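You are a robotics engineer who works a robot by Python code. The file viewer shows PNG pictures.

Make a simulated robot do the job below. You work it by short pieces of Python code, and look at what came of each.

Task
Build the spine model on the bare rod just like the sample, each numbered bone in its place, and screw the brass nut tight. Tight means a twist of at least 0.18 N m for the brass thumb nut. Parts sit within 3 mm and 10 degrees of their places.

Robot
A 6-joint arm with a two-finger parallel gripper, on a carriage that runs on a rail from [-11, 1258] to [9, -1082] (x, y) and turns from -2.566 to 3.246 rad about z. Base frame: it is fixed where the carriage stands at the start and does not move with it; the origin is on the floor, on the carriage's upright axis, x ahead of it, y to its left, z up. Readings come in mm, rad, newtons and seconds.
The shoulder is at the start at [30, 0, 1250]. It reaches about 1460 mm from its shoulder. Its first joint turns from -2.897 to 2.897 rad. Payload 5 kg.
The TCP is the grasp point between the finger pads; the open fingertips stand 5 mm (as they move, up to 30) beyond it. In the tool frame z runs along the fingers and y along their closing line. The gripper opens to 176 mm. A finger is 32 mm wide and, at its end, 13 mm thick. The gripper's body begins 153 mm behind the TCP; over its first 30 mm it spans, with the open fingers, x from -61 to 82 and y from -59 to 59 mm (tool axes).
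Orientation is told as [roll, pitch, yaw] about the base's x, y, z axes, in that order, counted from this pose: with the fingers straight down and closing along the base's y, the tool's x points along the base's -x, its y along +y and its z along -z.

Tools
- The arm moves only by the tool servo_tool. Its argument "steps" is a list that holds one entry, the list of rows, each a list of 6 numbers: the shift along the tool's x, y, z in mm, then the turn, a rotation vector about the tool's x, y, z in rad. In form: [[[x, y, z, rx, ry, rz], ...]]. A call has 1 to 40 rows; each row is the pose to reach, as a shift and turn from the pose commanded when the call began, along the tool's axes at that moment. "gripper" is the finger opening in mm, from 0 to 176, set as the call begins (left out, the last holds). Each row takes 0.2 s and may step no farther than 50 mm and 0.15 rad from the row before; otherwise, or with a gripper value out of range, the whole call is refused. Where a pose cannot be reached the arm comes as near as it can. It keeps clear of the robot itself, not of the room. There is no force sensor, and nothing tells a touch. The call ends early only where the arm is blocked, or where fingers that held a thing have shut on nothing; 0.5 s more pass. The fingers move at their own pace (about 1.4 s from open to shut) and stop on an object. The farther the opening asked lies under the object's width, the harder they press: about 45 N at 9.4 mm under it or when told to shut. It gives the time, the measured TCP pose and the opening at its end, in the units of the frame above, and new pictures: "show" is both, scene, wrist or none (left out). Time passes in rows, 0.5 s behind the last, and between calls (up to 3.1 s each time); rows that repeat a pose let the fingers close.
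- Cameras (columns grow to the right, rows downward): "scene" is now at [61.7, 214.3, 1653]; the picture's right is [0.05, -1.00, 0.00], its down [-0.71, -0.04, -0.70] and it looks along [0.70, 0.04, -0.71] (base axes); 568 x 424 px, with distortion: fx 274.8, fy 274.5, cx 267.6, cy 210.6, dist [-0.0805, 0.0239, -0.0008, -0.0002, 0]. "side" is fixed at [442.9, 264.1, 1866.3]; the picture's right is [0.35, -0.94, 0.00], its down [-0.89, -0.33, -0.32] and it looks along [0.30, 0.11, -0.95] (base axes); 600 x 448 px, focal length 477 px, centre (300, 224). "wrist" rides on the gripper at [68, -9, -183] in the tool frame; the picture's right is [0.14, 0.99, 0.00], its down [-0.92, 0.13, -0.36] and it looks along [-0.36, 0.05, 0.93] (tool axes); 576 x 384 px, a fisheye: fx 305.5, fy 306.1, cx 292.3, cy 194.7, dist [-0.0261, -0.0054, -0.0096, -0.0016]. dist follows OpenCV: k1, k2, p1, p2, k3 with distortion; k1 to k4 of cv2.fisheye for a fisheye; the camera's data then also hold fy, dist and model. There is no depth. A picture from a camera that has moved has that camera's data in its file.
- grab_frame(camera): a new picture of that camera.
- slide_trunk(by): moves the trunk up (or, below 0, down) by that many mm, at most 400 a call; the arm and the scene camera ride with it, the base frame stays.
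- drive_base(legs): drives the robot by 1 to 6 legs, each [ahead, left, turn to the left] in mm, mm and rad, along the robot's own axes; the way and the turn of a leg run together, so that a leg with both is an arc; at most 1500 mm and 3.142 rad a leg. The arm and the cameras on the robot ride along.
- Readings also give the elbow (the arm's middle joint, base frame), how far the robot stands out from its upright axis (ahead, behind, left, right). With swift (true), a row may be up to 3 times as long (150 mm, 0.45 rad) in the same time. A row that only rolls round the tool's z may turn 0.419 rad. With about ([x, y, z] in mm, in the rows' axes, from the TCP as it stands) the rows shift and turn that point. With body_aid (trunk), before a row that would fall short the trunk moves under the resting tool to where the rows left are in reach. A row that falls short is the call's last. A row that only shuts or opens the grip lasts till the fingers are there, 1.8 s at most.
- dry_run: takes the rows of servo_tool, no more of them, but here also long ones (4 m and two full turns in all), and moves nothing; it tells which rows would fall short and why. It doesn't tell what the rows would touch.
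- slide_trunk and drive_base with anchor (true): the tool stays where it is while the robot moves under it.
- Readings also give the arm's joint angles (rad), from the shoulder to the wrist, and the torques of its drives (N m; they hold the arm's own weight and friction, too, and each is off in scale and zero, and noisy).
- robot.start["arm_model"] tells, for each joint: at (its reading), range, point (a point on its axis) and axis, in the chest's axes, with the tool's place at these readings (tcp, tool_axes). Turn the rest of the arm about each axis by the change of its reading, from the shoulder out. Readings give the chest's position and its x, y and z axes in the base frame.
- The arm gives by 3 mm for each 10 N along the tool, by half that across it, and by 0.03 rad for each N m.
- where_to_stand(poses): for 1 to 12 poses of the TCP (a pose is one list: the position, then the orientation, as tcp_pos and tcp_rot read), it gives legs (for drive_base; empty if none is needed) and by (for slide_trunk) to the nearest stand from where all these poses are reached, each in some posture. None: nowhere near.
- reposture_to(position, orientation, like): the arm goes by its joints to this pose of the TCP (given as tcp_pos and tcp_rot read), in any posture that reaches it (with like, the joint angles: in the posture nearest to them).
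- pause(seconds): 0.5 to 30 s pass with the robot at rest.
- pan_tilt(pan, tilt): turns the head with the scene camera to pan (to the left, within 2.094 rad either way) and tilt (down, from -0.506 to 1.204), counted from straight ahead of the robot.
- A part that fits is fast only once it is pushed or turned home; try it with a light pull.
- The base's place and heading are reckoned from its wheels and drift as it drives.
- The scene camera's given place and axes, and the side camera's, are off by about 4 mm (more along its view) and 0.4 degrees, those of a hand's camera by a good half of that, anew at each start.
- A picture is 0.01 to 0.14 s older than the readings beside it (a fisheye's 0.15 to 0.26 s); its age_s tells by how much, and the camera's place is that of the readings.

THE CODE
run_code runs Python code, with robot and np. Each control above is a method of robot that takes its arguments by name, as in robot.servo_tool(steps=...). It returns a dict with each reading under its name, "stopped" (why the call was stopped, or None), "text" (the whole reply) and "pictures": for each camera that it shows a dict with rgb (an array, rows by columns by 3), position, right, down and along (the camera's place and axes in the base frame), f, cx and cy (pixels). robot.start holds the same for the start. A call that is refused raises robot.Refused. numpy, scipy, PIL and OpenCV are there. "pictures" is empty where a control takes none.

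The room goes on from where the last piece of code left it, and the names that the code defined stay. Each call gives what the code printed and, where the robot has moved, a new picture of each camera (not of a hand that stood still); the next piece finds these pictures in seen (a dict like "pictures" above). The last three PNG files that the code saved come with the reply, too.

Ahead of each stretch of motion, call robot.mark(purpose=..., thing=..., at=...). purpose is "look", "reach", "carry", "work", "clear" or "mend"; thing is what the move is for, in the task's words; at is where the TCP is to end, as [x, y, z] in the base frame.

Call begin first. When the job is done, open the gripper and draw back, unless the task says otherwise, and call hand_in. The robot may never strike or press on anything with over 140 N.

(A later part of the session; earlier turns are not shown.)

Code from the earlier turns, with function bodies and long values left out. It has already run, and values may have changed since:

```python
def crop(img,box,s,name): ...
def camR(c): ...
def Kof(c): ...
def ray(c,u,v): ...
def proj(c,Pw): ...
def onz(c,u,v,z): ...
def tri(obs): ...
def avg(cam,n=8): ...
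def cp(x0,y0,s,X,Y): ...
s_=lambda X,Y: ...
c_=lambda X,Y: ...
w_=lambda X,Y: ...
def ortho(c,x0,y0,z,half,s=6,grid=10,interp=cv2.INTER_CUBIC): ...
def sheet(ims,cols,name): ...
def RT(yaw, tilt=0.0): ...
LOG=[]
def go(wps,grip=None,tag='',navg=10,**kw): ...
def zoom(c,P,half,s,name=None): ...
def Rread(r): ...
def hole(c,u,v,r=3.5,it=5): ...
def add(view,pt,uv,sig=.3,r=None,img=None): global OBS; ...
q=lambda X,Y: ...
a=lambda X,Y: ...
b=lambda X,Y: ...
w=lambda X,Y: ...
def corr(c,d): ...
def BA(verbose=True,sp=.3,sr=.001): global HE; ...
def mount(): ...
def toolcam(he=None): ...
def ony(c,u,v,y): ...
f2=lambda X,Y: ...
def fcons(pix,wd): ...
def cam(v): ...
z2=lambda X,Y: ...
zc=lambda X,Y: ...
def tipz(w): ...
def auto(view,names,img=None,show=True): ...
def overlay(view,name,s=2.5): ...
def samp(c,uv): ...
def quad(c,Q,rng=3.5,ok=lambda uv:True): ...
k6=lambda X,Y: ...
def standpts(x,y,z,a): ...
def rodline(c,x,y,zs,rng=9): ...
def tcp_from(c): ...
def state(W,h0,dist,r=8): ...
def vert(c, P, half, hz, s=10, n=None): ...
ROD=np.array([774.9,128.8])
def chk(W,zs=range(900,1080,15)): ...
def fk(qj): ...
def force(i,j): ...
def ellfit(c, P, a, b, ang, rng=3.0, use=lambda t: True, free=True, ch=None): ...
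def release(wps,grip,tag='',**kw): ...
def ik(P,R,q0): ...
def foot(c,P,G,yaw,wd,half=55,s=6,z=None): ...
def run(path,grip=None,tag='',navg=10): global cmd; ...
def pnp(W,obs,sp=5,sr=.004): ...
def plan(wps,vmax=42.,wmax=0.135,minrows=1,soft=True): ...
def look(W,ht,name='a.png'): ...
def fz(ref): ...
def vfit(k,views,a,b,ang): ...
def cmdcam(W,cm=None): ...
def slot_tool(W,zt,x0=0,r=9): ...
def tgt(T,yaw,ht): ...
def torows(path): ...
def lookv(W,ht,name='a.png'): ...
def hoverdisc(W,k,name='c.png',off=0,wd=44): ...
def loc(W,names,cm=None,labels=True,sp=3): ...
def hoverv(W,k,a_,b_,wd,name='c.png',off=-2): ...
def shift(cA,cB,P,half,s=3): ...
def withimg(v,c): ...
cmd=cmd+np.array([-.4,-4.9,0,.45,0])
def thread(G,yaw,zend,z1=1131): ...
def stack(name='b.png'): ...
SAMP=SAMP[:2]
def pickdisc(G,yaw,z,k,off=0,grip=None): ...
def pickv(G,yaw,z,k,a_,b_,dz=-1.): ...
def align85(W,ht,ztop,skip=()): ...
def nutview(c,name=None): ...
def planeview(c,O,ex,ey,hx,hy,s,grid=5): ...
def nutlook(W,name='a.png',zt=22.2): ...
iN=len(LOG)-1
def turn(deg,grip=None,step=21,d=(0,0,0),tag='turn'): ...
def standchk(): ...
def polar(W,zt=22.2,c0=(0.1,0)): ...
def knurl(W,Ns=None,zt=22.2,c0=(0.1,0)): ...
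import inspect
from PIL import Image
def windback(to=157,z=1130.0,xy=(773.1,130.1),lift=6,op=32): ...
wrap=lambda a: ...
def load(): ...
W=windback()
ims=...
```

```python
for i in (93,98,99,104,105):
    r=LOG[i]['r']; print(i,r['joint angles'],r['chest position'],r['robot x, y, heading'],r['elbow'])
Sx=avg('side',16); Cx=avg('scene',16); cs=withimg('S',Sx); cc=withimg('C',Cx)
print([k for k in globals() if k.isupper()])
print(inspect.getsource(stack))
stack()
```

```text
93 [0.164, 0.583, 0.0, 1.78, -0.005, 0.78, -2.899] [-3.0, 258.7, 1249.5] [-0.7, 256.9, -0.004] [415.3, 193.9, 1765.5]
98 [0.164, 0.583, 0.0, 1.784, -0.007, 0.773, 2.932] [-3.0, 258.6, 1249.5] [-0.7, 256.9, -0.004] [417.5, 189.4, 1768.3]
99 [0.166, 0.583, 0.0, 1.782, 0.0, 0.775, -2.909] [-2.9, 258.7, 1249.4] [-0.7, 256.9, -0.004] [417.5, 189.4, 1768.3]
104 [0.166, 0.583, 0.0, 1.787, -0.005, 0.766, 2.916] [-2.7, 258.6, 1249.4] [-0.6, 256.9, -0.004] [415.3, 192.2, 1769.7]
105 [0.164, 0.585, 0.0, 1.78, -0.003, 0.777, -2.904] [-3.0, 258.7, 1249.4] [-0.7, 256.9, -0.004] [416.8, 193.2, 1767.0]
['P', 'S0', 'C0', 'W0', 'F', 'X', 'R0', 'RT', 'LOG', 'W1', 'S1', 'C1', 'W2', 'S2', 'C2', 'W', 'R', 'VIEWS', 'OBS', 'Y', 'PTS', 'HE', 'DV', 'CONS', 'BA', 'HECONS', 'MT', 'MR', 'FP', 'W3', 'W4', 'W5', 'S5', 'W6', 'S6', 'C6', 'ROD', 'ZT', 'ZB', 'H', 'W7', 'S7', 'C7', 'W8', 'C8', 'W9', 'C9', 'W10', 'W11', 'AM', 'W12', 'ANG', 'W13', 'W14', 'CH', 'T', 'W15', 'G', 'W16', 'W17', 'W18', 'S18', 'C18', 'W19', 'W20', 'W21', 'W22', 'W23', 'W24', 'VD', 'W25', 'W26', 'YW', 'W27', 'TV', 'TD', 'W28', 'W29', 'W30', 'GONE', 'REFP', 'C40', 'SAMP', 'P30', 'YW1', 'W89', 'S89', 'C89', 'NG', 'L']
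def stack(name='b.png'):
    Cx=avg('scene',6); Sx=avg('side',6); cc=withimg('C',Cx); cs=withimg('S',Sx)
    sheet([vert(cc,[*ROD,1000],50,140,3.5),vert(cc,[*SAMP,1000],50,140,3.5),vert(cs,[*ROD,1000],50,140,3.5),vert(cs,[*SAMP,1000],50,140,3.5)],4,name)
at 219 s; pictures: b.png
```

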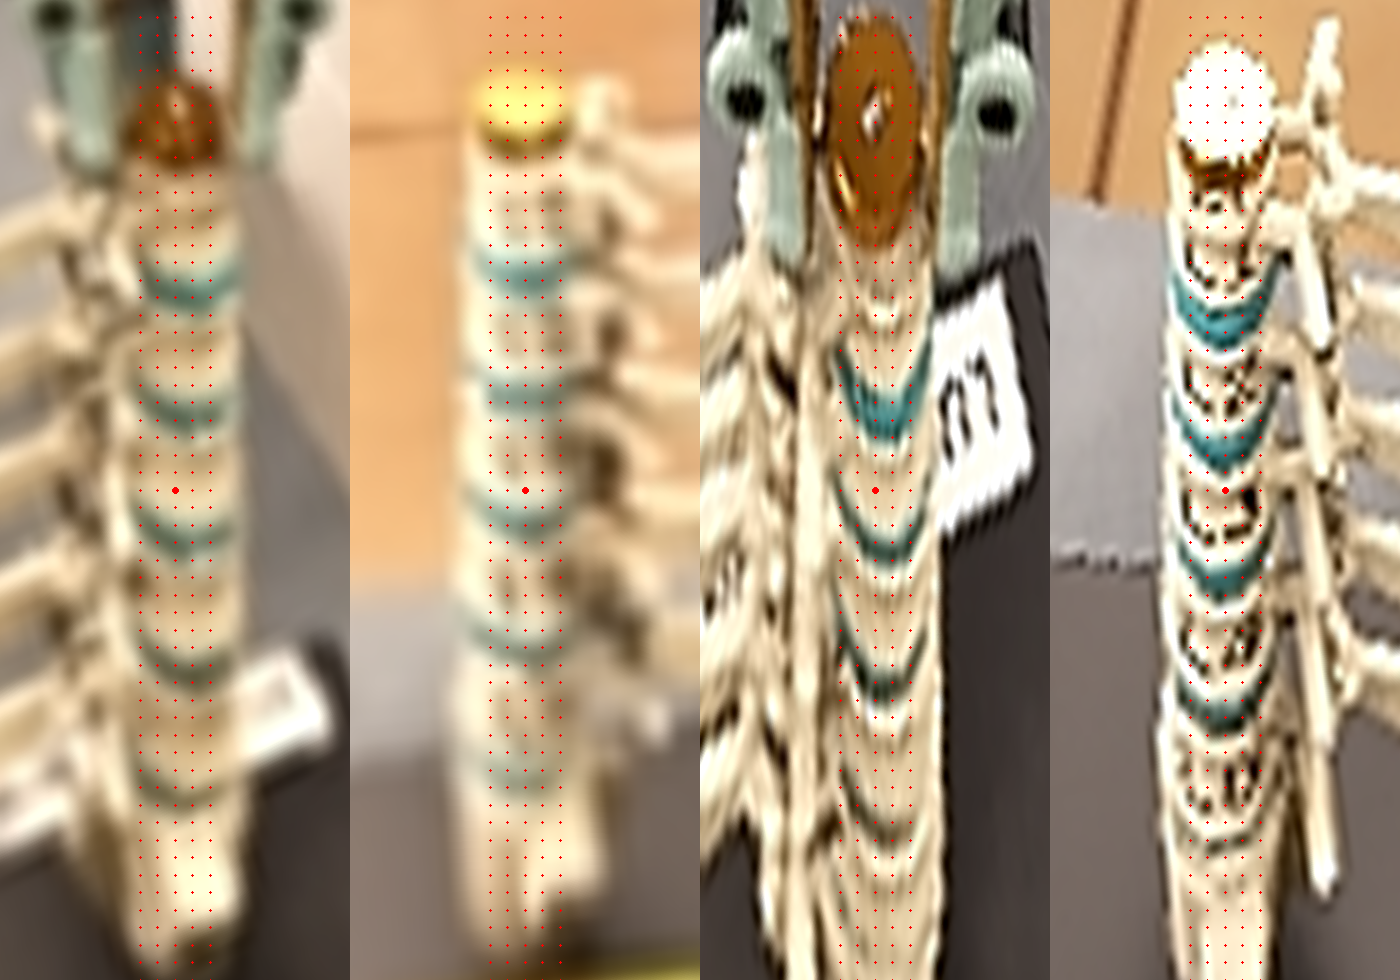

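```python
robot.mark(purpose='work',thing='brass nut',at=[773.1,130.1,1129.6])
W=run([cmd.copy()],grip=22,tag='regrip'); print('  F',fz(iN),'knurl',knurl(W,[24]))
for k in range(4):
    W=turn(-83,d=(0,0,-.1)); print('  knurl',knurl(W,[24])); s=standchk()
    t7,lag=load()
    if s>.4 or t7>.2 or lag>.15: break
cw,cs,cc=nutlook(W)
```

```text
106 regrip rows 1 t 219.3 cmd [ 773.1  130.1 1130.   157.     0. ] err [ 0.5  0.4 -0.6] rot [  0.23   0.17 156.93] w 26.2 tq [-13.7, -53.15, 2.35, -21.06, 0.05, 0.58, 0.26]
  F [-0.  -1.4  1.8] knurl (26, [(24, np.float64(0.7), 49)])
107 turn rows 5 t 220.8 cmd [ 773.1  130.1 1129.9   74.     0. ] err [ 1.4  0.9 -0.8] rot [-0.06 -0.06 73.51] w 26.2 tq [-11.99, -55.58, 1.65, -19.27, -0.36, 0.9, 0.24]
  F [1.4 0.2 1.2] t7 -0.07 yaw lag -0.49 -0.49 z 1129.1 1129.3
  knurl (24, [(24, np.float64(0.9), 65)])
  stand [[-0.05, 0.01, 1.0], [0.07, 0.0, 1.0]]
108 turn rows 5 t 222.2 cmd [ 773.1  130.1 1129.8   -9.     0. ] err [ 1.9 -0.5 -0.3] rot [ 0.06  0.23 -9.28] w 25.8 tq [-12.35, -57.97, 1.53, -20.05, -0.06, 1.58, 0.47]
  F [ 3.2 -1.2 -3.2] t7 0.16 yaw lag -0.28 -0.23 z 1129.5 1131.1
  knurl (24, [(24, np.float64(0.6), 5)])
  stand [[-0.05, 0.01, 1.0], [0.02, 0.03, 1.0]]
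109 turn rows 5 t 223.6 cmd [ 773.1  130.1 1129.7  -92.     0. ] err [ 1.4 -0.7 -0.3] rot [  0.23  -0.17 -92.48] w 24.8 tq [-11.56, -57.06, 2.4, -19.65, 0.22, 1.6, 0.03]
  F [ 3.1 -2.  -2.1] t7 -0.28 yaw lag -0.48 -0.39 z 1129.4 1129.0
  knurl (27, [(24, np.float64(0.3), -22)])
  stand [[-0.05, 0.01, 1.0], [0.01, 0.02, 1.0]]
110 turn rows 5 t 225.1 cmd [ 773.1  130.1 1129.6 -175.     0. ] err [ 1.4 -0.3 -0.3] rot [   0.23   -0.34 -175.33] w 24.8 tq [-12.53, -57.56, 3.04, -21.59, 0.39, 0.5, 0.47]
  F [-0.2 -2.3 -2. ] t7 0.16 yaw lag -0.33 -0.35 z 1129.3 1129.8
  knurl (20, [(24, np.float64(0.7), -108)])
  stand [[-0.04, 0.01, 1.0], [0.02, 0.02, 1.0]]
label [array([-1.7,  3. ]), array([-2.,  3.]), array([-0.9,  2.6]), array([-0.9,  2.6])]
nut cmd [ 772.91  130.03 1107.4 ] side [ 775.12  127.89 1107.4 ]
at 225 s; pictures: scene, wrist, side, a.png
```

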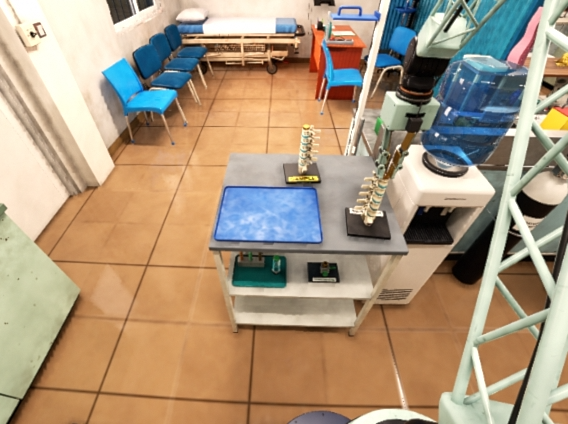

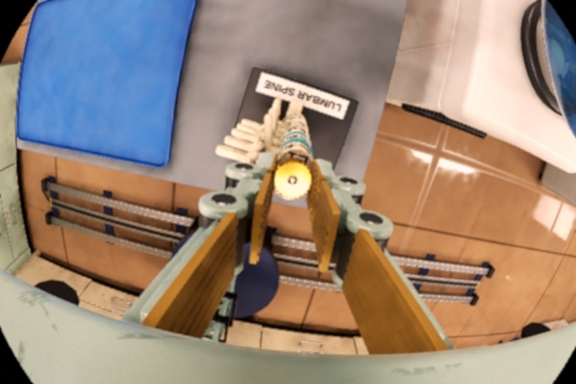

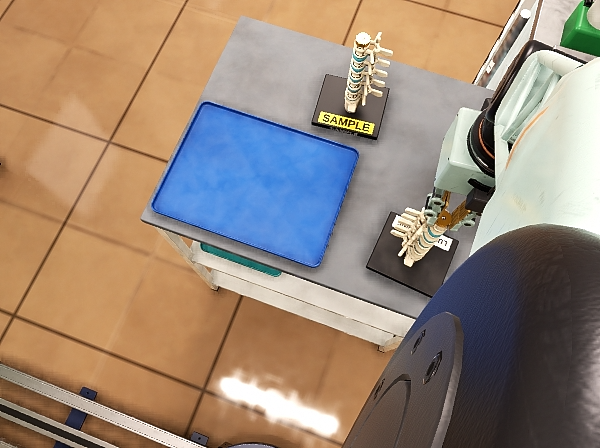

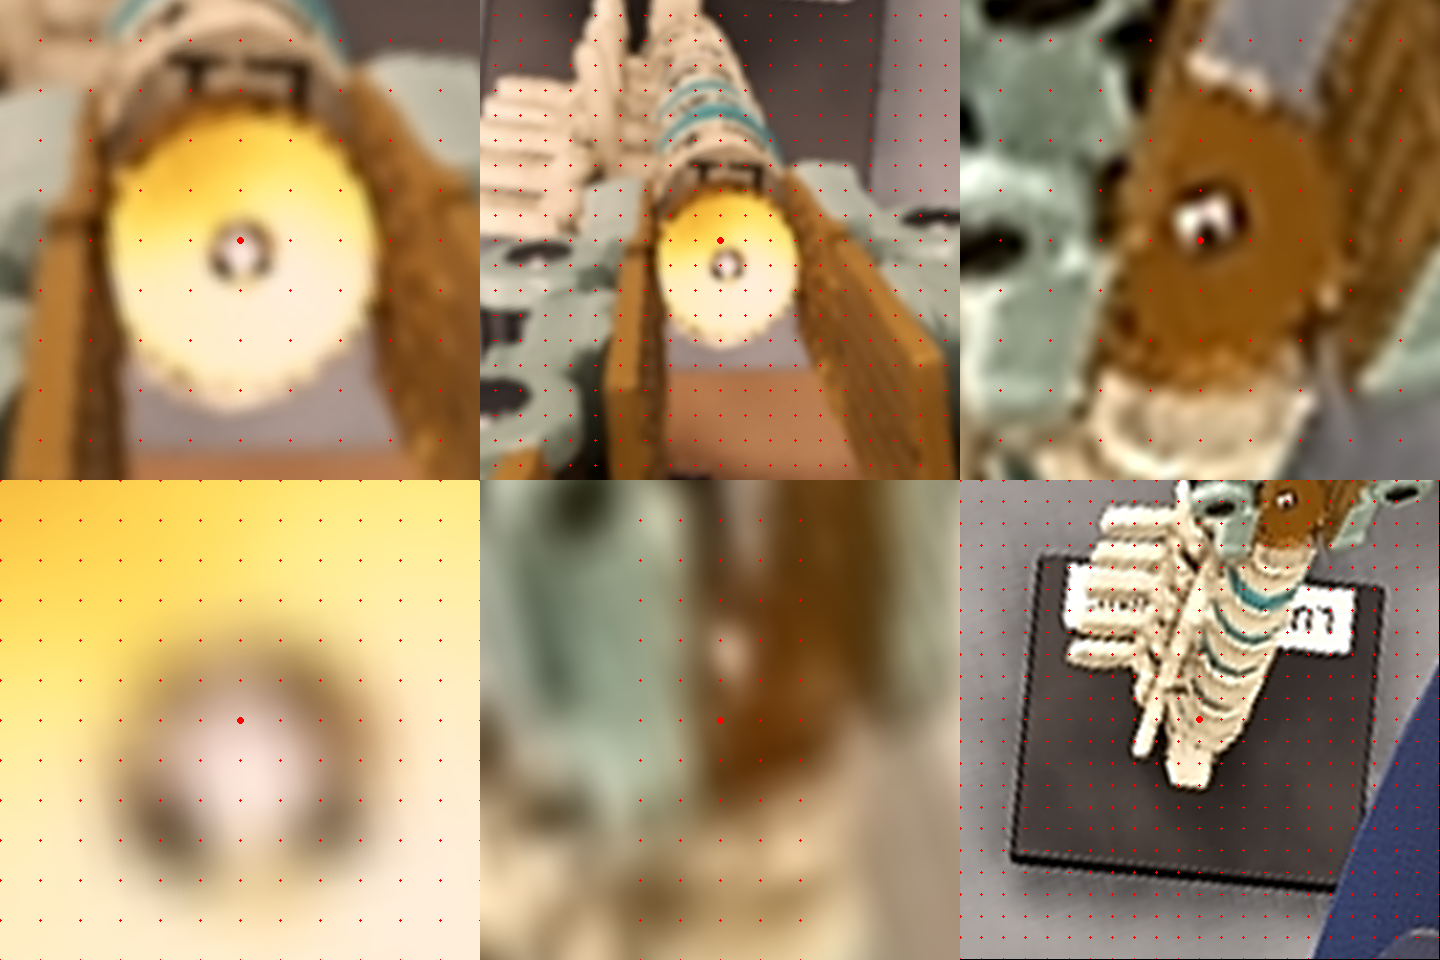

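```python
g=robot.grab_frame(camera='side'); print(g.keys()); print(g['text'])
def rest(n=4):
    R_=[robot.pause(seconds=0.5) for _ in range(n)]
    t=np.array([r['joint torques'] for r in R_]); 
    print('t',R_[-1]['time'],'t7',t[:,6],'mean',t.mean(0).round(2),'lag',[round(wrap(np.degrees(r['tcp_rot'][2])-cmd[3]),2) for r in R_],'j7',[r['joint angles'][6] for r in R_],'w',R_[-1]['width'],R_[-1]['tcp_pos'])
    return R_
R110=rest(3)
```

```text
dict_keys(['stopped', 'text', 'taken', 'pictures'])
taken
t 226.7 t7 [0.34 0.18 0.48] mean [-12.   -56.97   1.59 -22.5   -0.12   0.54   0.33] lag [np.float64(-0.27), np.float64(-0.15), np.float64(-0.15)] j7 [2.899, 2.897, 2.897] w 24.8 [774.5, 129.8, 1129.3]
at 227 s; pictures: scene, wrist, side
```

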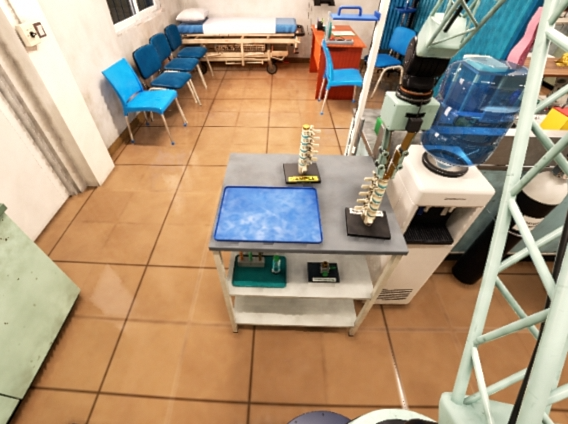

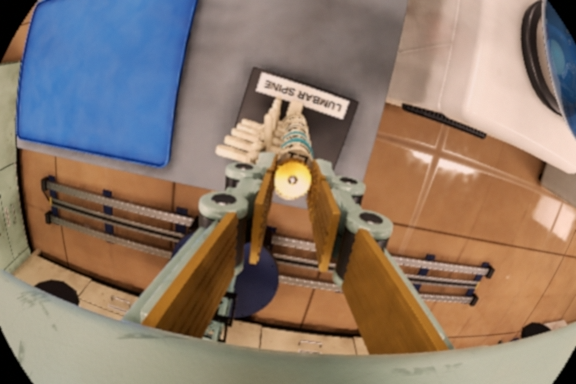

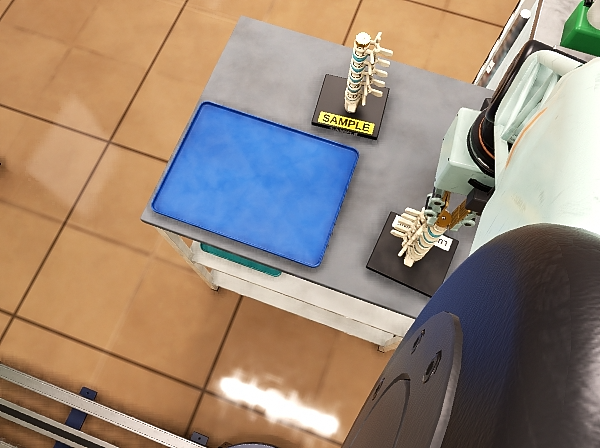

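```python
ims=[]
for i in (98,104,110):
    L=LOG[i]; cs_=withimg('S',L['S']); ims.append(ortho(cs_,775,129,1107.8,20,s=12,grid=2))
for i in (98,104,110):
    L=LOG[i]; cc_=withimg('C',L['C']); ims.append(vert(cc_,[*ROD,1100],24,24,10))
sheet(ims,3,'b.png')
ims=[]
for i in (94,95,96,98,101,102,103,104,107,108,109,110):
    im=Image.fromarray(LOG[i]['W']['rgb']).crop((292-30,178-38,292+30,178+22)).resize((360,360),Image.BICUBIC); ims.append(np.array(im))
sheet(ims,4,'a.png')
```

```text
Traceback (most recent call last):
  File "code92", line 10, in <module>
    sheet(ims,4,'a.png')
    ~~~~~^^^^^^^^^^^^^^^
  File "code4", line 18, in sheet
    w=max(i.width for i in ims);h=max(i.height for i in ims)
  File "code4", line 18, in <genexpr>
    w=max(i.width for i in ims);h=max(i.height for i in ims)
          ^^^^^^^
AttributeError: 'numpy.ndarray' object has no attribute 'width'
at 227 s; pictures: b.png
```

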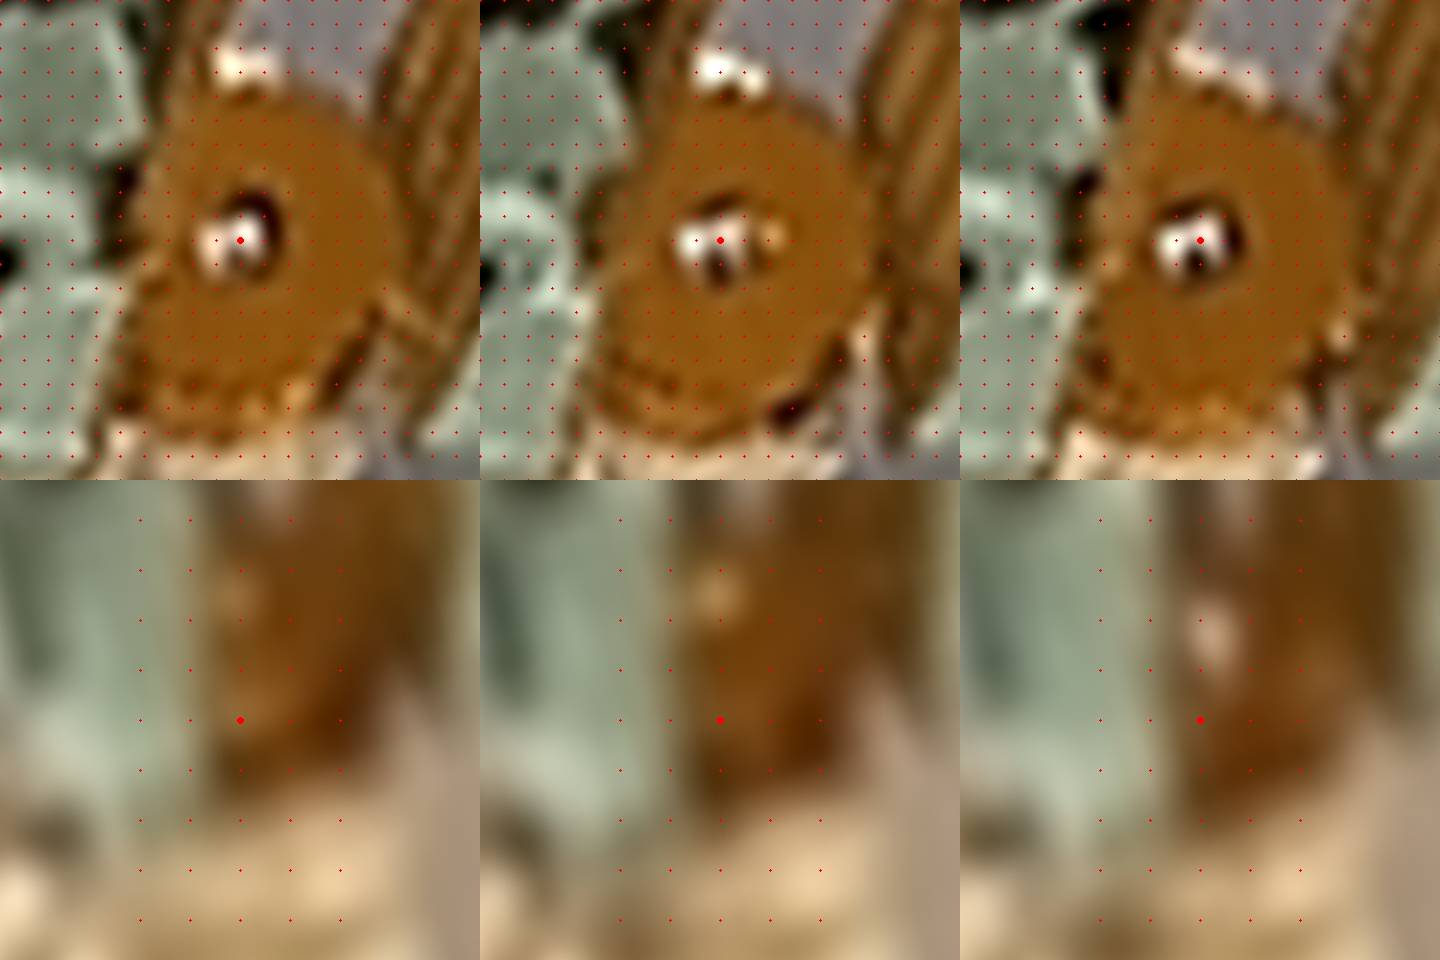

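```python
robot.mark(purpose='work',thing='brass nut',at=[773.1,130.1,1129.4])
W=windback(to=140,z=1129.8); print('  F',fz(iN))
cw,cs,cc=nutlook(W,'b.png')
W=run([cmd.copy()],grip=22,tag='regrip'); print('  F',fz(iN),'knurl',knurl(W,[24])); w0=LOG[-1]['r']['width']
for k in range(5):
    W=turn(-63,d=(0,0,-.08)); print('  knurl',knurl(W,[24])); s=standchk()
    t7,lag=load()
    if s>.4 or t7>.25 or lag>.1 or LOG[-1]['r']['width']>w0+.4: break
cw,cs,cc=nutlook(W)
```

```text
111 wind back rows 18 t 231.5 cmd [ 773.1  130.1 1129.8  140.     0. ] err [ 0.5  0.5 -0.1] rot [  0.     0.06 140.09] w 31.8 tq [-12.39, -53.64, 1.77, -20.63, -0.01, 0.45, 0.19]
  F [-0.2 -0.8  2.3]
label [array([-2.3,  1.5]), array([-2.4,  1.4]), array([-1. ,  1.1]), array([-0.9,  1.3])]
nut cmd [ 772.91  130.19 1107.6 ] side [ 776.56  131.61 1107.6 ]
112 regrip rows 1 t 232.0 cmd [ 773.1  130.1 1129.8  140.     0. ] err [ 0.5  0.6 -0.1] rot [  0.     0.   139.86] w 25.1 tq [-12.66, -54.96, 1.99, -20.33, 0.11, 0.48, 0.36]
  F [-0.2 -1.3  1.5] knurl (24, [(24, np.float64(2.3), -159)])
113 turn rows 4 t 233.3 cmd [ 773.1  130.1 1129.7   77.     0. ] err [2.5 1.7 0.9] rot [-0.17  0.   76.15] w 25.1 tq [-9.98, -55.51, 1.47, -19.41, -0.5, 1.61, 0.31]
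  F [ 3.6  0.9 -0.7] t7 0.0 yaw lag -0.85 -0.7 z 1130.6 1129.9
  knurl (24, [(24, np.float64(1.5), 167)])
  stand [[-0.05, 0.01, 1.0], [0.02, 0.02, 1.0]]
114 turn rows 4 t 234.5 cmd [ 773.1  130.1 1129.6   14.     0. ] err [ 2.6 -0.5  0.3] rot [-0.29 -0.23 13.46] w 25.1 tq [-11.46, -55.55, 2.05, -18.25, -0.28, 1.9, 0.23]
  F [ 4.3 -0.4 -0.1] t7 -0.08 yaw lag -0.54 -0.45 z 1129.9 1129.9
  knurl (20, [(24, np.float64(0.8), 178)])
  stand [[-0.05, 0.01, 1.0], [0.01, 0.02, 1.0]]
115 turn rows 4 t 235.7 cmd [ 773.1  130.1 1129.6  -49.     0. ] err [ 2.9 -0.8  1.7] rot [ -0.17  -0.29 -49.62] w 25.1 tq [-13.65, -54.13, 2.02, -18.0, 0.42, 2.16, 0.27]
  F [ 4.5 -3.4  0.7] t7 -0.04 yaw lag -0.62 -0.54 z 1131.3 1129.3
  knurl (23, [(24, np.float64(2.5), -178)])
  stand [[-0.05, 0.02, 1.0], [0.01, 0.01, 1.0]]
116 turn rows 4 t 236.9 cmd [ 773.1  130.1 1129.5 -112.     0. ] err [ 0.7  1.5 -1.2] rot [   0.11   -0.29 -112.7 ] w 25.1 tq [-14.98, -55.1, 1.63, -21.01, 0.56, 0.54, 0.25]
  F [-0.4 -3.5  0.5] t7 -0.06 yaw lag -0.7 -0.54 z 1128.3 1129.7
  knurl (23, [(24, np.float64(1.5), -158)])
  stand [[-0.05, 0.01, 1.0], [0.02, 0.02, 1.0]]
117 turn rows 4 t 238.1 cmd [ 773.1  130.1 1129.4 -175.     0. ] err [0.2 0.6 1.3] rot [   0.17   -0.06 -175.44] w 25.1 tq [-11.63, -55.15, 2.37, -20.58, 0.03, 0.43, 0.24]
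  F [-0.2 -0.8  1.2] t7 -0.07 yaw lag -0.44 -0.36 z 1130.7 1130.1
  knurl (24, [(24, np.float64(2.2), 180)])
  stand [[-0.05, 0.02, 1.0], [0.02, 0.02, 1.0]]
label [array([-0.1, -1.2]), array([-0.2,  0.5]), array([-4.8,  0.3]), array([-4.8, -0.1])]
nut cmd [ 772.91  130.03 1107.2 ] side [ 775.83  127.5  1107.2 ]
at 238 s; pictures: scene, wrist, side, b.png, a.png
```

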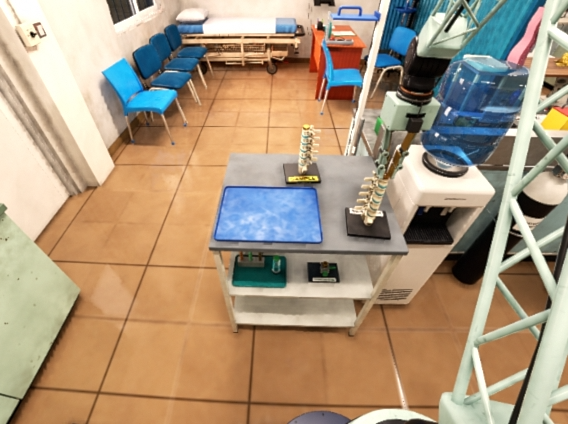

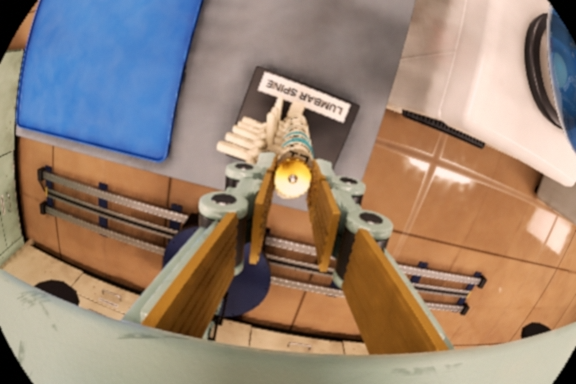

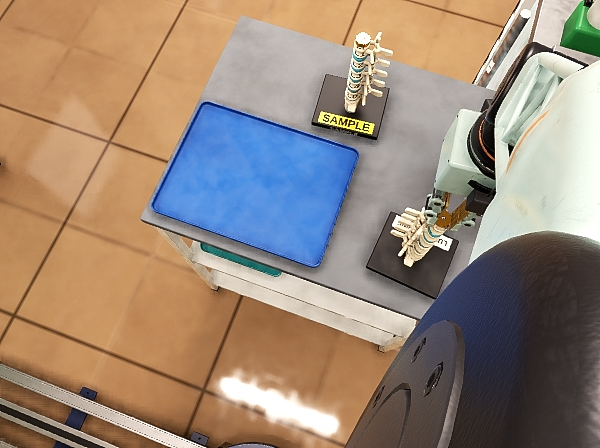

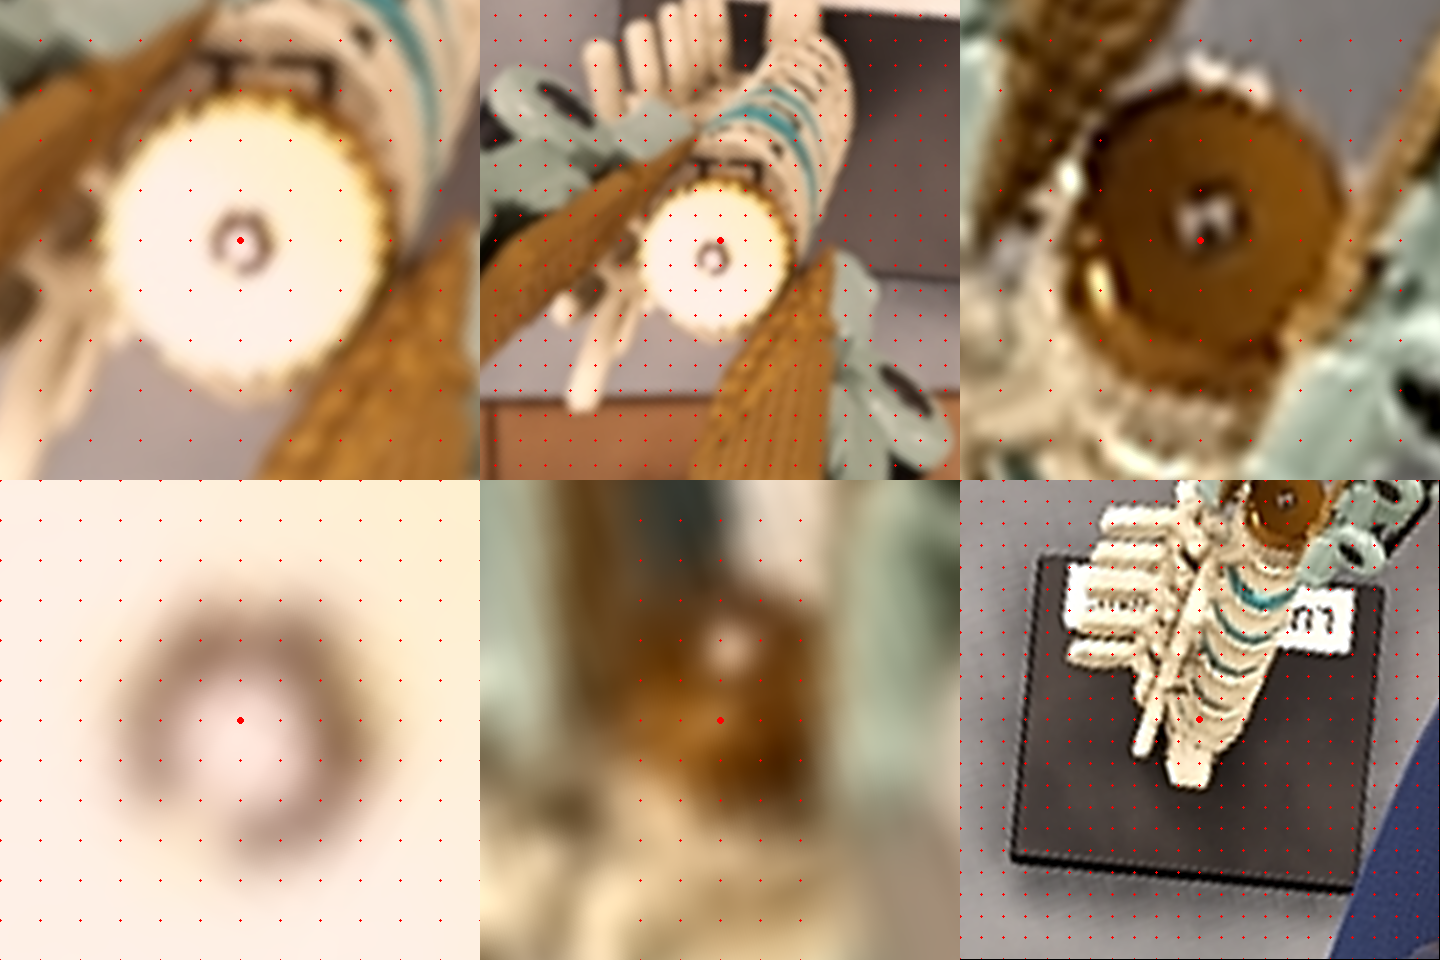

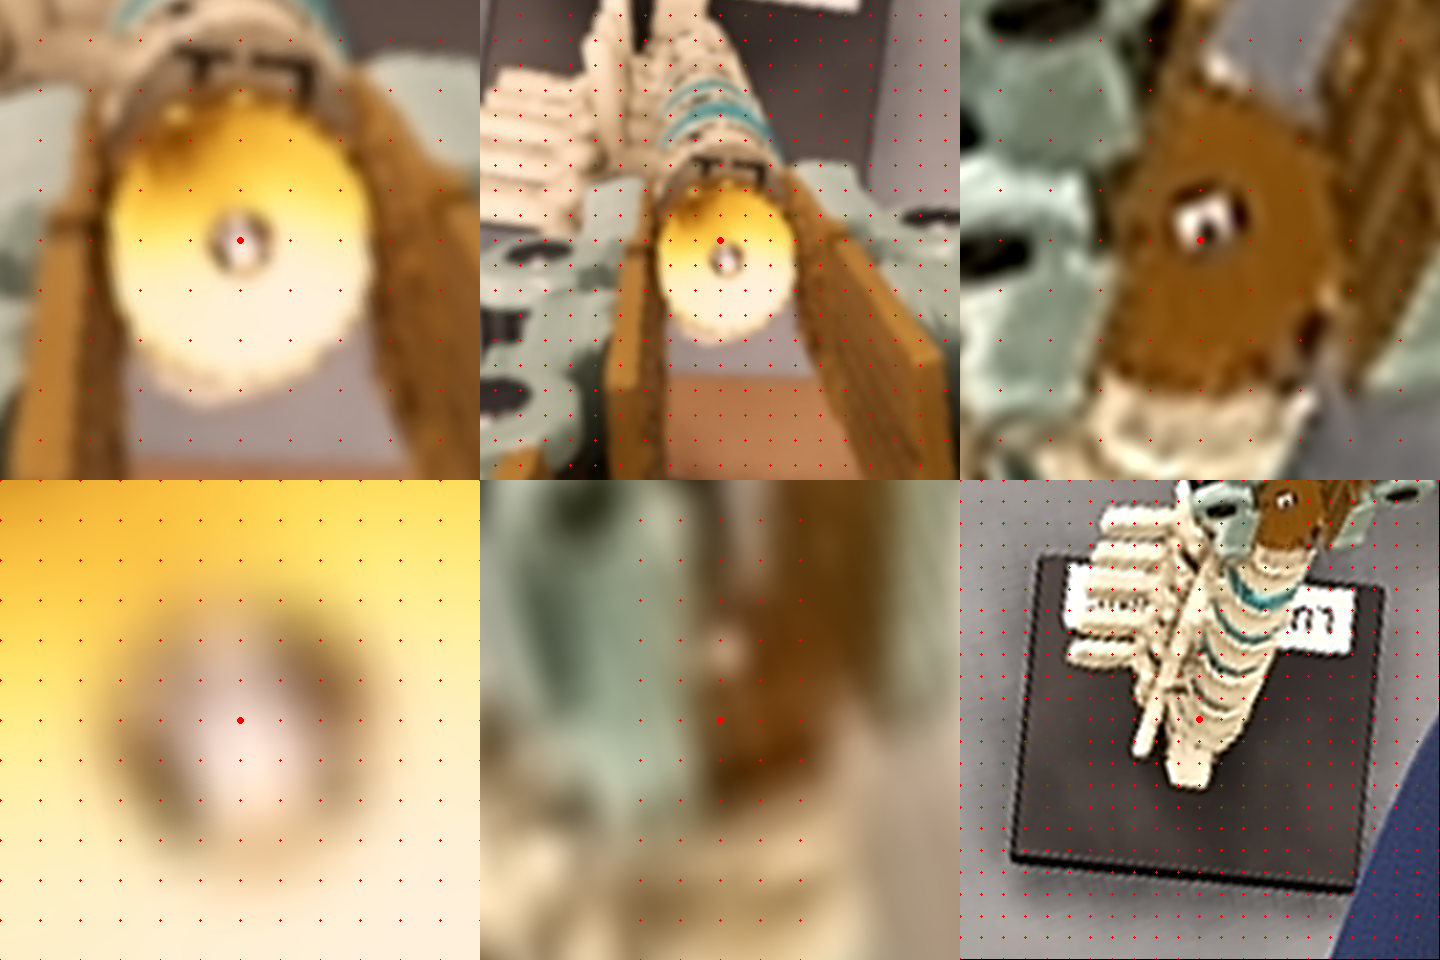

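```python
ims=[]
for i in (98,104,110,117):
    L=LOG[i]; cs_=withimg('S',L['S']); ims.append(ortho(cs_,775,129,1107.8,20,s=9,grid=2))
for i in (98,104,110,117):
    L=LOG[i]; cc_=withimg('C',L['C']); ims.append(vert(cc_,[*ROD,1100],20,20,9))
cs_=withimg('S',avg('side',16)); cc_=withimg('C',avg('scene',16))
ims+= [vert(cs_,[*SAMP,1100],30,30,6),vert(cc_,[*SAMP,1100],20,20,9)]
sheet(ims,4,'b.png')
ims=[]
for i in (94,101,107,113,95,102,108,114,96,103,109,116):
    ims.append(Image.fromarray(LOG[i]['W']['rgb']).crop((292-30,178-38,292+30,178+22)).resize((360,360),Image.BICUBIC))
sheet(ims,4,'a.png')
```

```text
at 238 s; pictures: b.png, a.png
```

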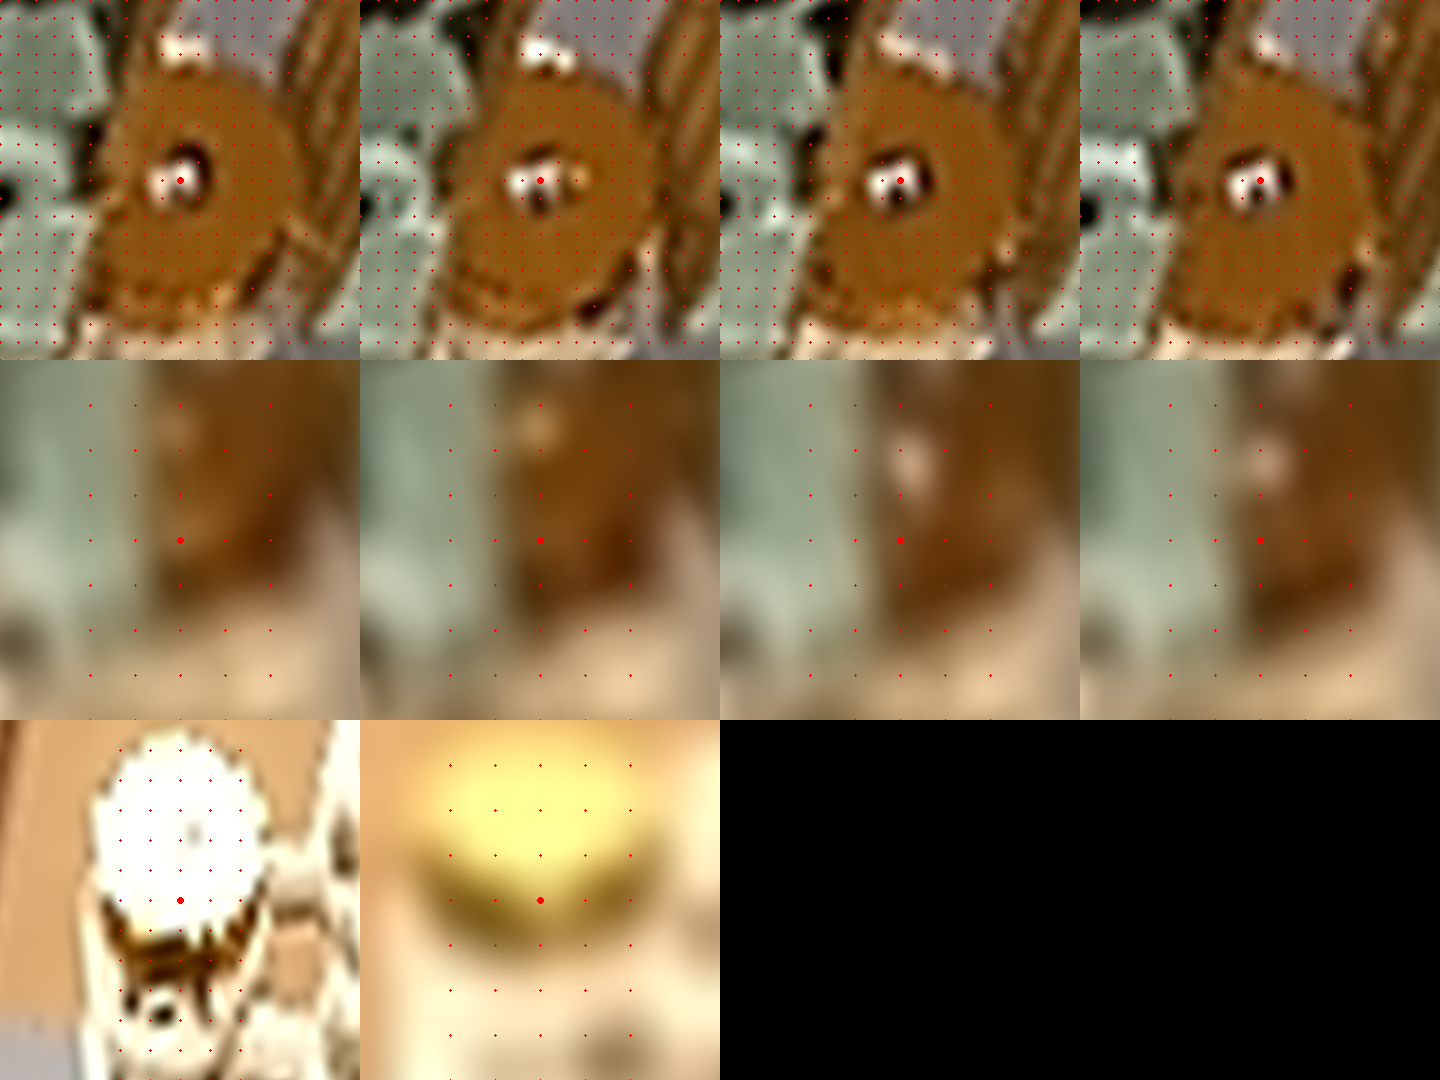

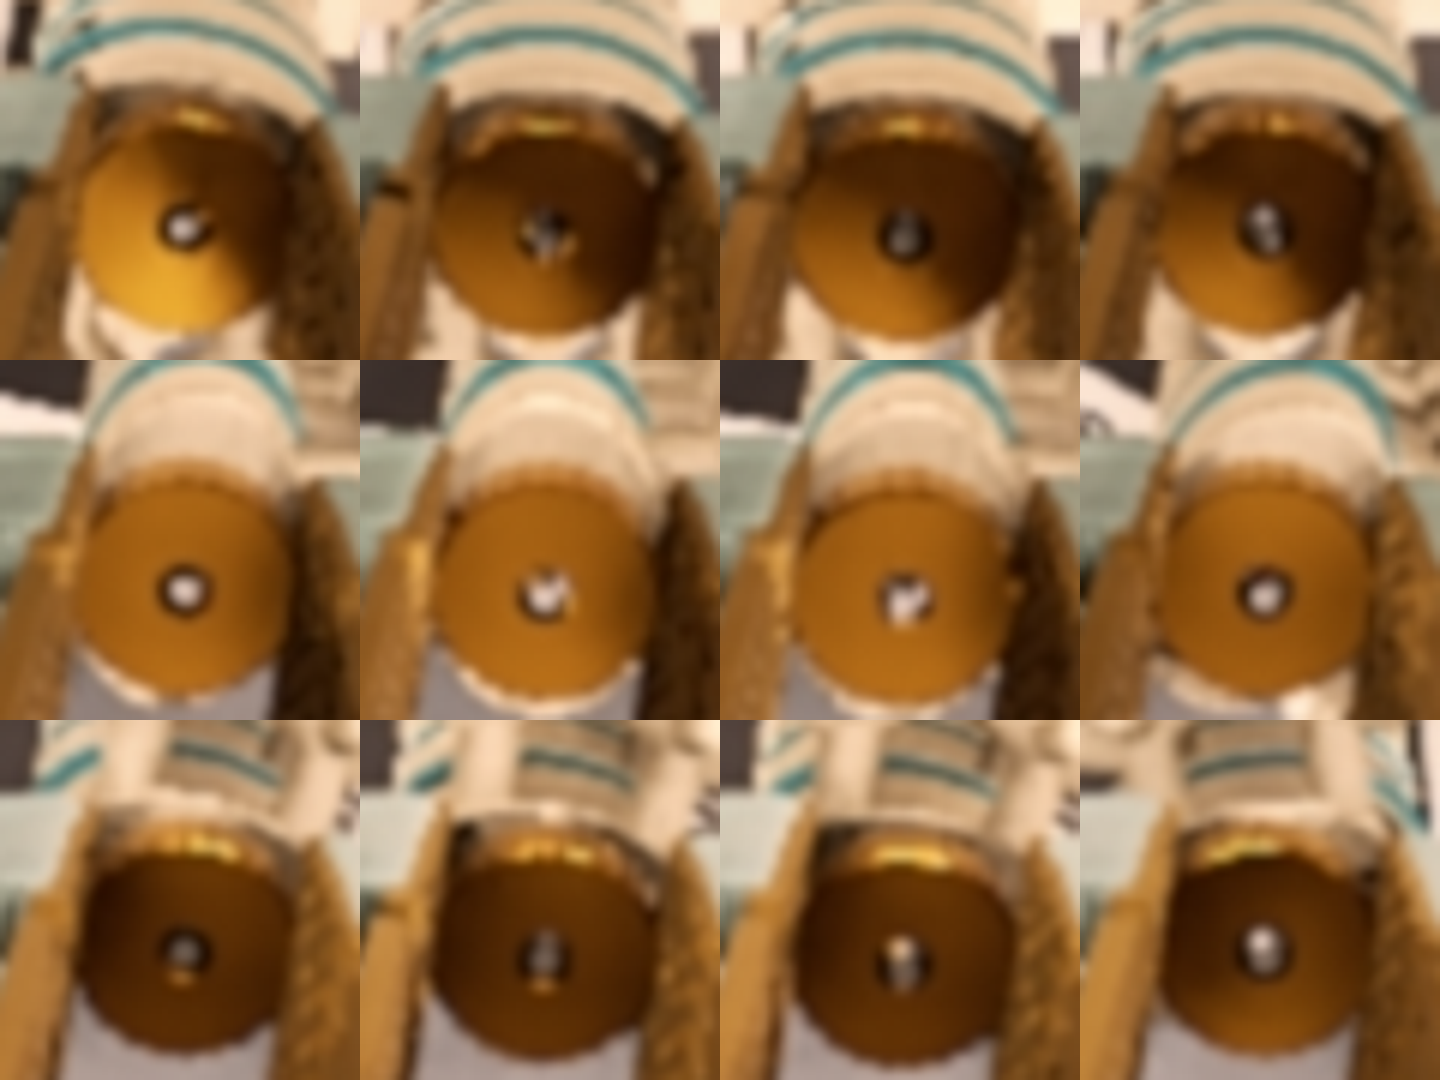

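```python
from scipy.ndimage import map_coordinates
import matplotlib
idx=[91,92,93,98,99,104,105,110,111,117]
ims=[vert(withimg('S',LOG[i]['S']),[*ROD,1103],16,50,5) for i in idx]+[vert(withimg('C',LOG[i]['C']),[*ROD,1103],16,30,5) for i in idx]
sheet(ims,10,'a.png')
def prof(c,x0,x1,zs):
    P=np.array([*ROD,0.]); d=P[:2]-c['position'][:2]; d/=np.linalg.norm(d); n=np.array([d[1],-d[0],0])
    A,B=np.meshgrid(np.linspace(x0,x1,25),zs); X=P+A.reshape(-1,1)*n+B.reshape(-1,1)*[0,0,1]; uv=proj(c,X)
    return np.stack([map_coordinates(c['rgb'][...,k].astype(float),[uv[:,1],uv[:,0]],order=1).reshape(A.shape).mean(1) for k in range(3)],1)
def edge(p,zs,ch=2):
    v=p[:,ch]; lo=v[:8].mean(); hi=v[-8:].mean(); f=(v-lo)/(hi-lo); k=np.where((f[:-1]<.5)&(f[1:]>=.5))[0][0]
    return round(zs[k]+(zs[1]-zs[0])*(.5-f[k])/(f[k+1]-f[k]),2),round(lo),round(hi)
for i in idx:
    cs_=withimg('S',LOG[i]['S']); cc_=withimg('C',LOG[i]['C'])
    z1=np.arange(1058,1082,.25); z2=np.arange(1130,1156,.25); z3=np.arange(1083,1102,.25)
    print(i,LOG[i]['cmd'][2:4],'side near',edge(prof(cs_,-3,5,z1),z1),'far',edge(prof(cs_,1,6,z2),z2),'scene',edge(prof(cc_,0,6,z3),z3))
```

```text
91 [1138.8  157. ] side near (np.float64(1076.95), 149, 27) far (np.float64(1142.13), 16, 122) scene (np.float64(1097.81), 114, 34)
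92 [1134.5  157. ] side near (np.float64(1072.3), 128, 23) far (np.float64(1137.95), 24, 120) scene (np.float64(1091.57), 125, 17)
93 [1130.3  157. ] side near (np.float64(1070.46), 121, 22) far (np.float64(1136.28), 30, 121) scene (np.float64(1088.97), 122, 27)
98 [1130.3 -177. ] side near (np.float64(1069.99), 103, 10) far (np.float64(1135.89), 25, 105) scene (np.float64(1090.3), 130, 32)
99 [1130.  157.] side near (np.float64(1069.56), 127, 10) far (np.float64(1135.62), 33, 119) scene (np.float64(1089.67), 126, 24)
104 [1129.65 -176.  ] side near (np.float64(1069.14), 118, 11) far (np.float64(1135.2), 29, 107) scene (np.float64(1089.91), 125, 21)
105 [1130.  157.] side near (np.float64(1068.93), 120, 9) far (np.float64(1135.13), 37, 120) scene (np.float64(1089.7), 134, 27)
110 [1129.6 -175. ] side near (np.float64(1068.53), 125, 12) far (np.float64(1134.96), 28, 100) scene (np.float64(1088.11), 115, 26)
111 [1129.8  140. ] side near (np.float64(1068.16), 108, 7) far (np.float64(1133.75), 36, 118) scene (np.float64(1087.28), 112, 26)
117 [1129.4 -175. ] side near (np.float64(1066.85), 138, 14) far (np.float64(1133.61), 32, 99) scene (np.float64(1087.78), 114, 27)
at 238 s; pictures: a.png
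```

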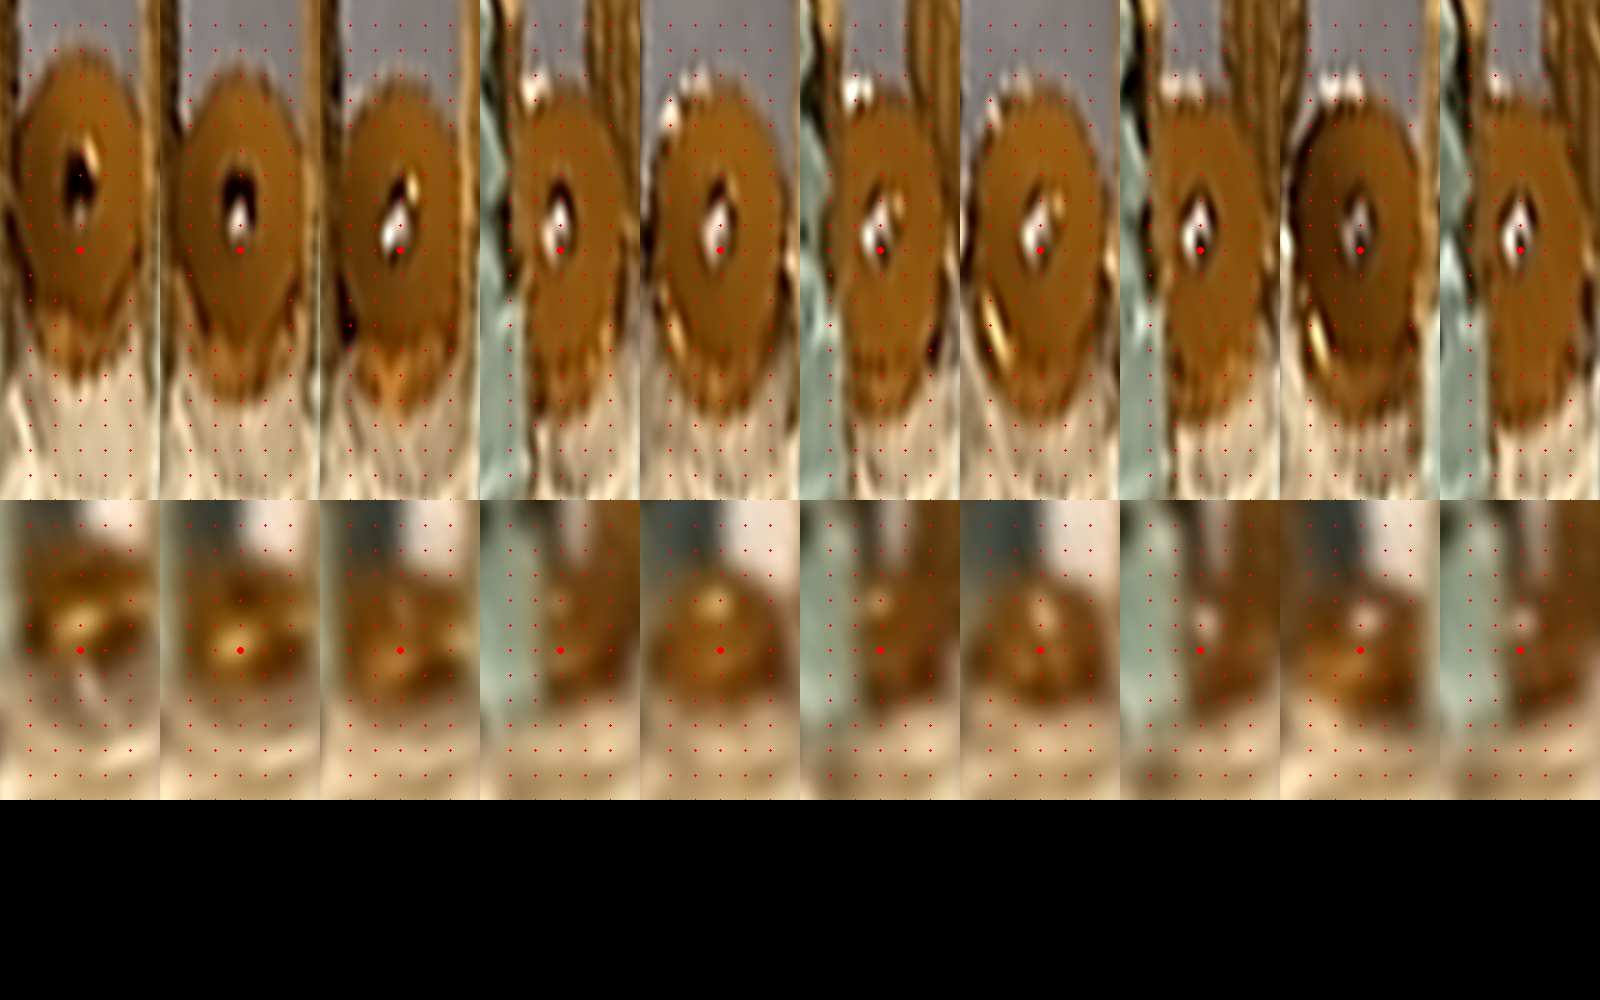

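```python
def nutz(i=-1):
    cs_=withimg('S',LOG[i]['S']); z1=np.arange(1056,1080,.25); z2=np.arange(1127,1153,.25)
    print('  nut edges',edge(prof(cs_,-3,5,z1),z1)[0],edge(prof(cs_,1,6,z2),z2)[0])
def stroke(z=1129.8,nseg=5):
    robot.mark(purpose='work',thing='brass nut',at=[773.1,130.1,z-.4])
    W=windback(to=140,z=z); print('  F',fz(iN))
    nutlook(W,'b.png'); nutz()
    W=run([cmd.copy()],grip=22,tag='regrip'); print('  F',fz(iN),'knurl',knurl(W,[24])); w0=LOG[-1]['r']['width']
    for k in range(nseg):
        W=turn(-315/nseg,d=(0,0,-.4/nseg)); print('  knurl',knurl(W,[24])); s=standchk()
        t7,lag=load()
        if s>.4 or t7>.25 or lag>-.1 or LOG[-1]['r']['width']>w0+.35: print('RESISTS'); break
    nutlook(W)
    try: nutz()
    except Exception as e: print(e)
stroke()
```

```text
118 wind back rows 18 t 242.9 cmd [ 773.1  130.1 1129.8  140.     0. ] err [0.  1.  1.3] rot [ -0.11   0.06 139.86] w 31.5 tq [-11.25, -55.42, 1.01, -19.81, -0.24, 0.64, 0.3]
  F [0.6 0.1 1.3]
label [array([-2.6,  2.3]), array([-2.6,  2.1]), array([-0.8,  1.2]), array([-0.4,  2.1])]
nut cmd [ 772.91  130.19 1107.6 ] side [ 776.58  132.9  1107.6 ]
  nut edges 1066.86 1132.58
119 regrip rows 1 t 243.5 cmd [ 773.1  130.1 1129.8  140.     0. ] err [0.2 1.1 1.2] rot [ -0.11   0.06 139.86] w 25.5 tq [-10.51, -55.24, 2.42, -20.73, -0.36, 0.59, 0.49]
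  F [0.5 0.8 0.6] knurl (24, [(24, np.float64(1.9), -171)])
120 turn rows 4 t 244.8 cmd [ 773.1  130.1 1129.7   77.     0. ] err [ 2.7  0.7 -0.5] rot [-0.23  0.   76.38] w 25.5 tq [-10.19, -55.22, 1.28, -19.03, -0.54, 1.7, 0.23]
  F [ 3.9  0.9 -0.2] t7 -0.08 yaw lag -0.62 -0.57 z 1129.2 1129.8
  knurl (23, [(24, np.float64(2.7), 147)])
  stand [[-0.05, 0.01, 1.0], [0.01, 0.02, 1.0]]
121 turn rows 4 t 245.9 cmd [ 773.1  130.1 1129.6   14.     0. ] err [2.9 0.  0.1] rot [-0.29 -0.11 13.98] w 25.5 tq [-11.49, -55.62, 3.16, -18.92, -0.1, 1.41, 0.27]
  F [ 2.8 -0.8  0.3] t7 -0.04 yaw lag -0.02 0.11 z 1129.7 1130.2
  knurl (20, [(24, np.float64(0.1), 53)])
  stand [[-0.05, 0.02, 1.0], [0.01, 0.02, 1.0]]
RESISTS
label [array([-0.3, -0.5]), array([-0.9, -0.3]), array([ 1.3, -2.6]), array([-3.2, -2.2])]
nut cmd [ 773.28  130.2  1107.44] side [ 775.6   127.18 1107.44]
  nut edges 1067.7 1131.32
at 246 s; pictures: scene, wrist, side, b.png, a.png
```

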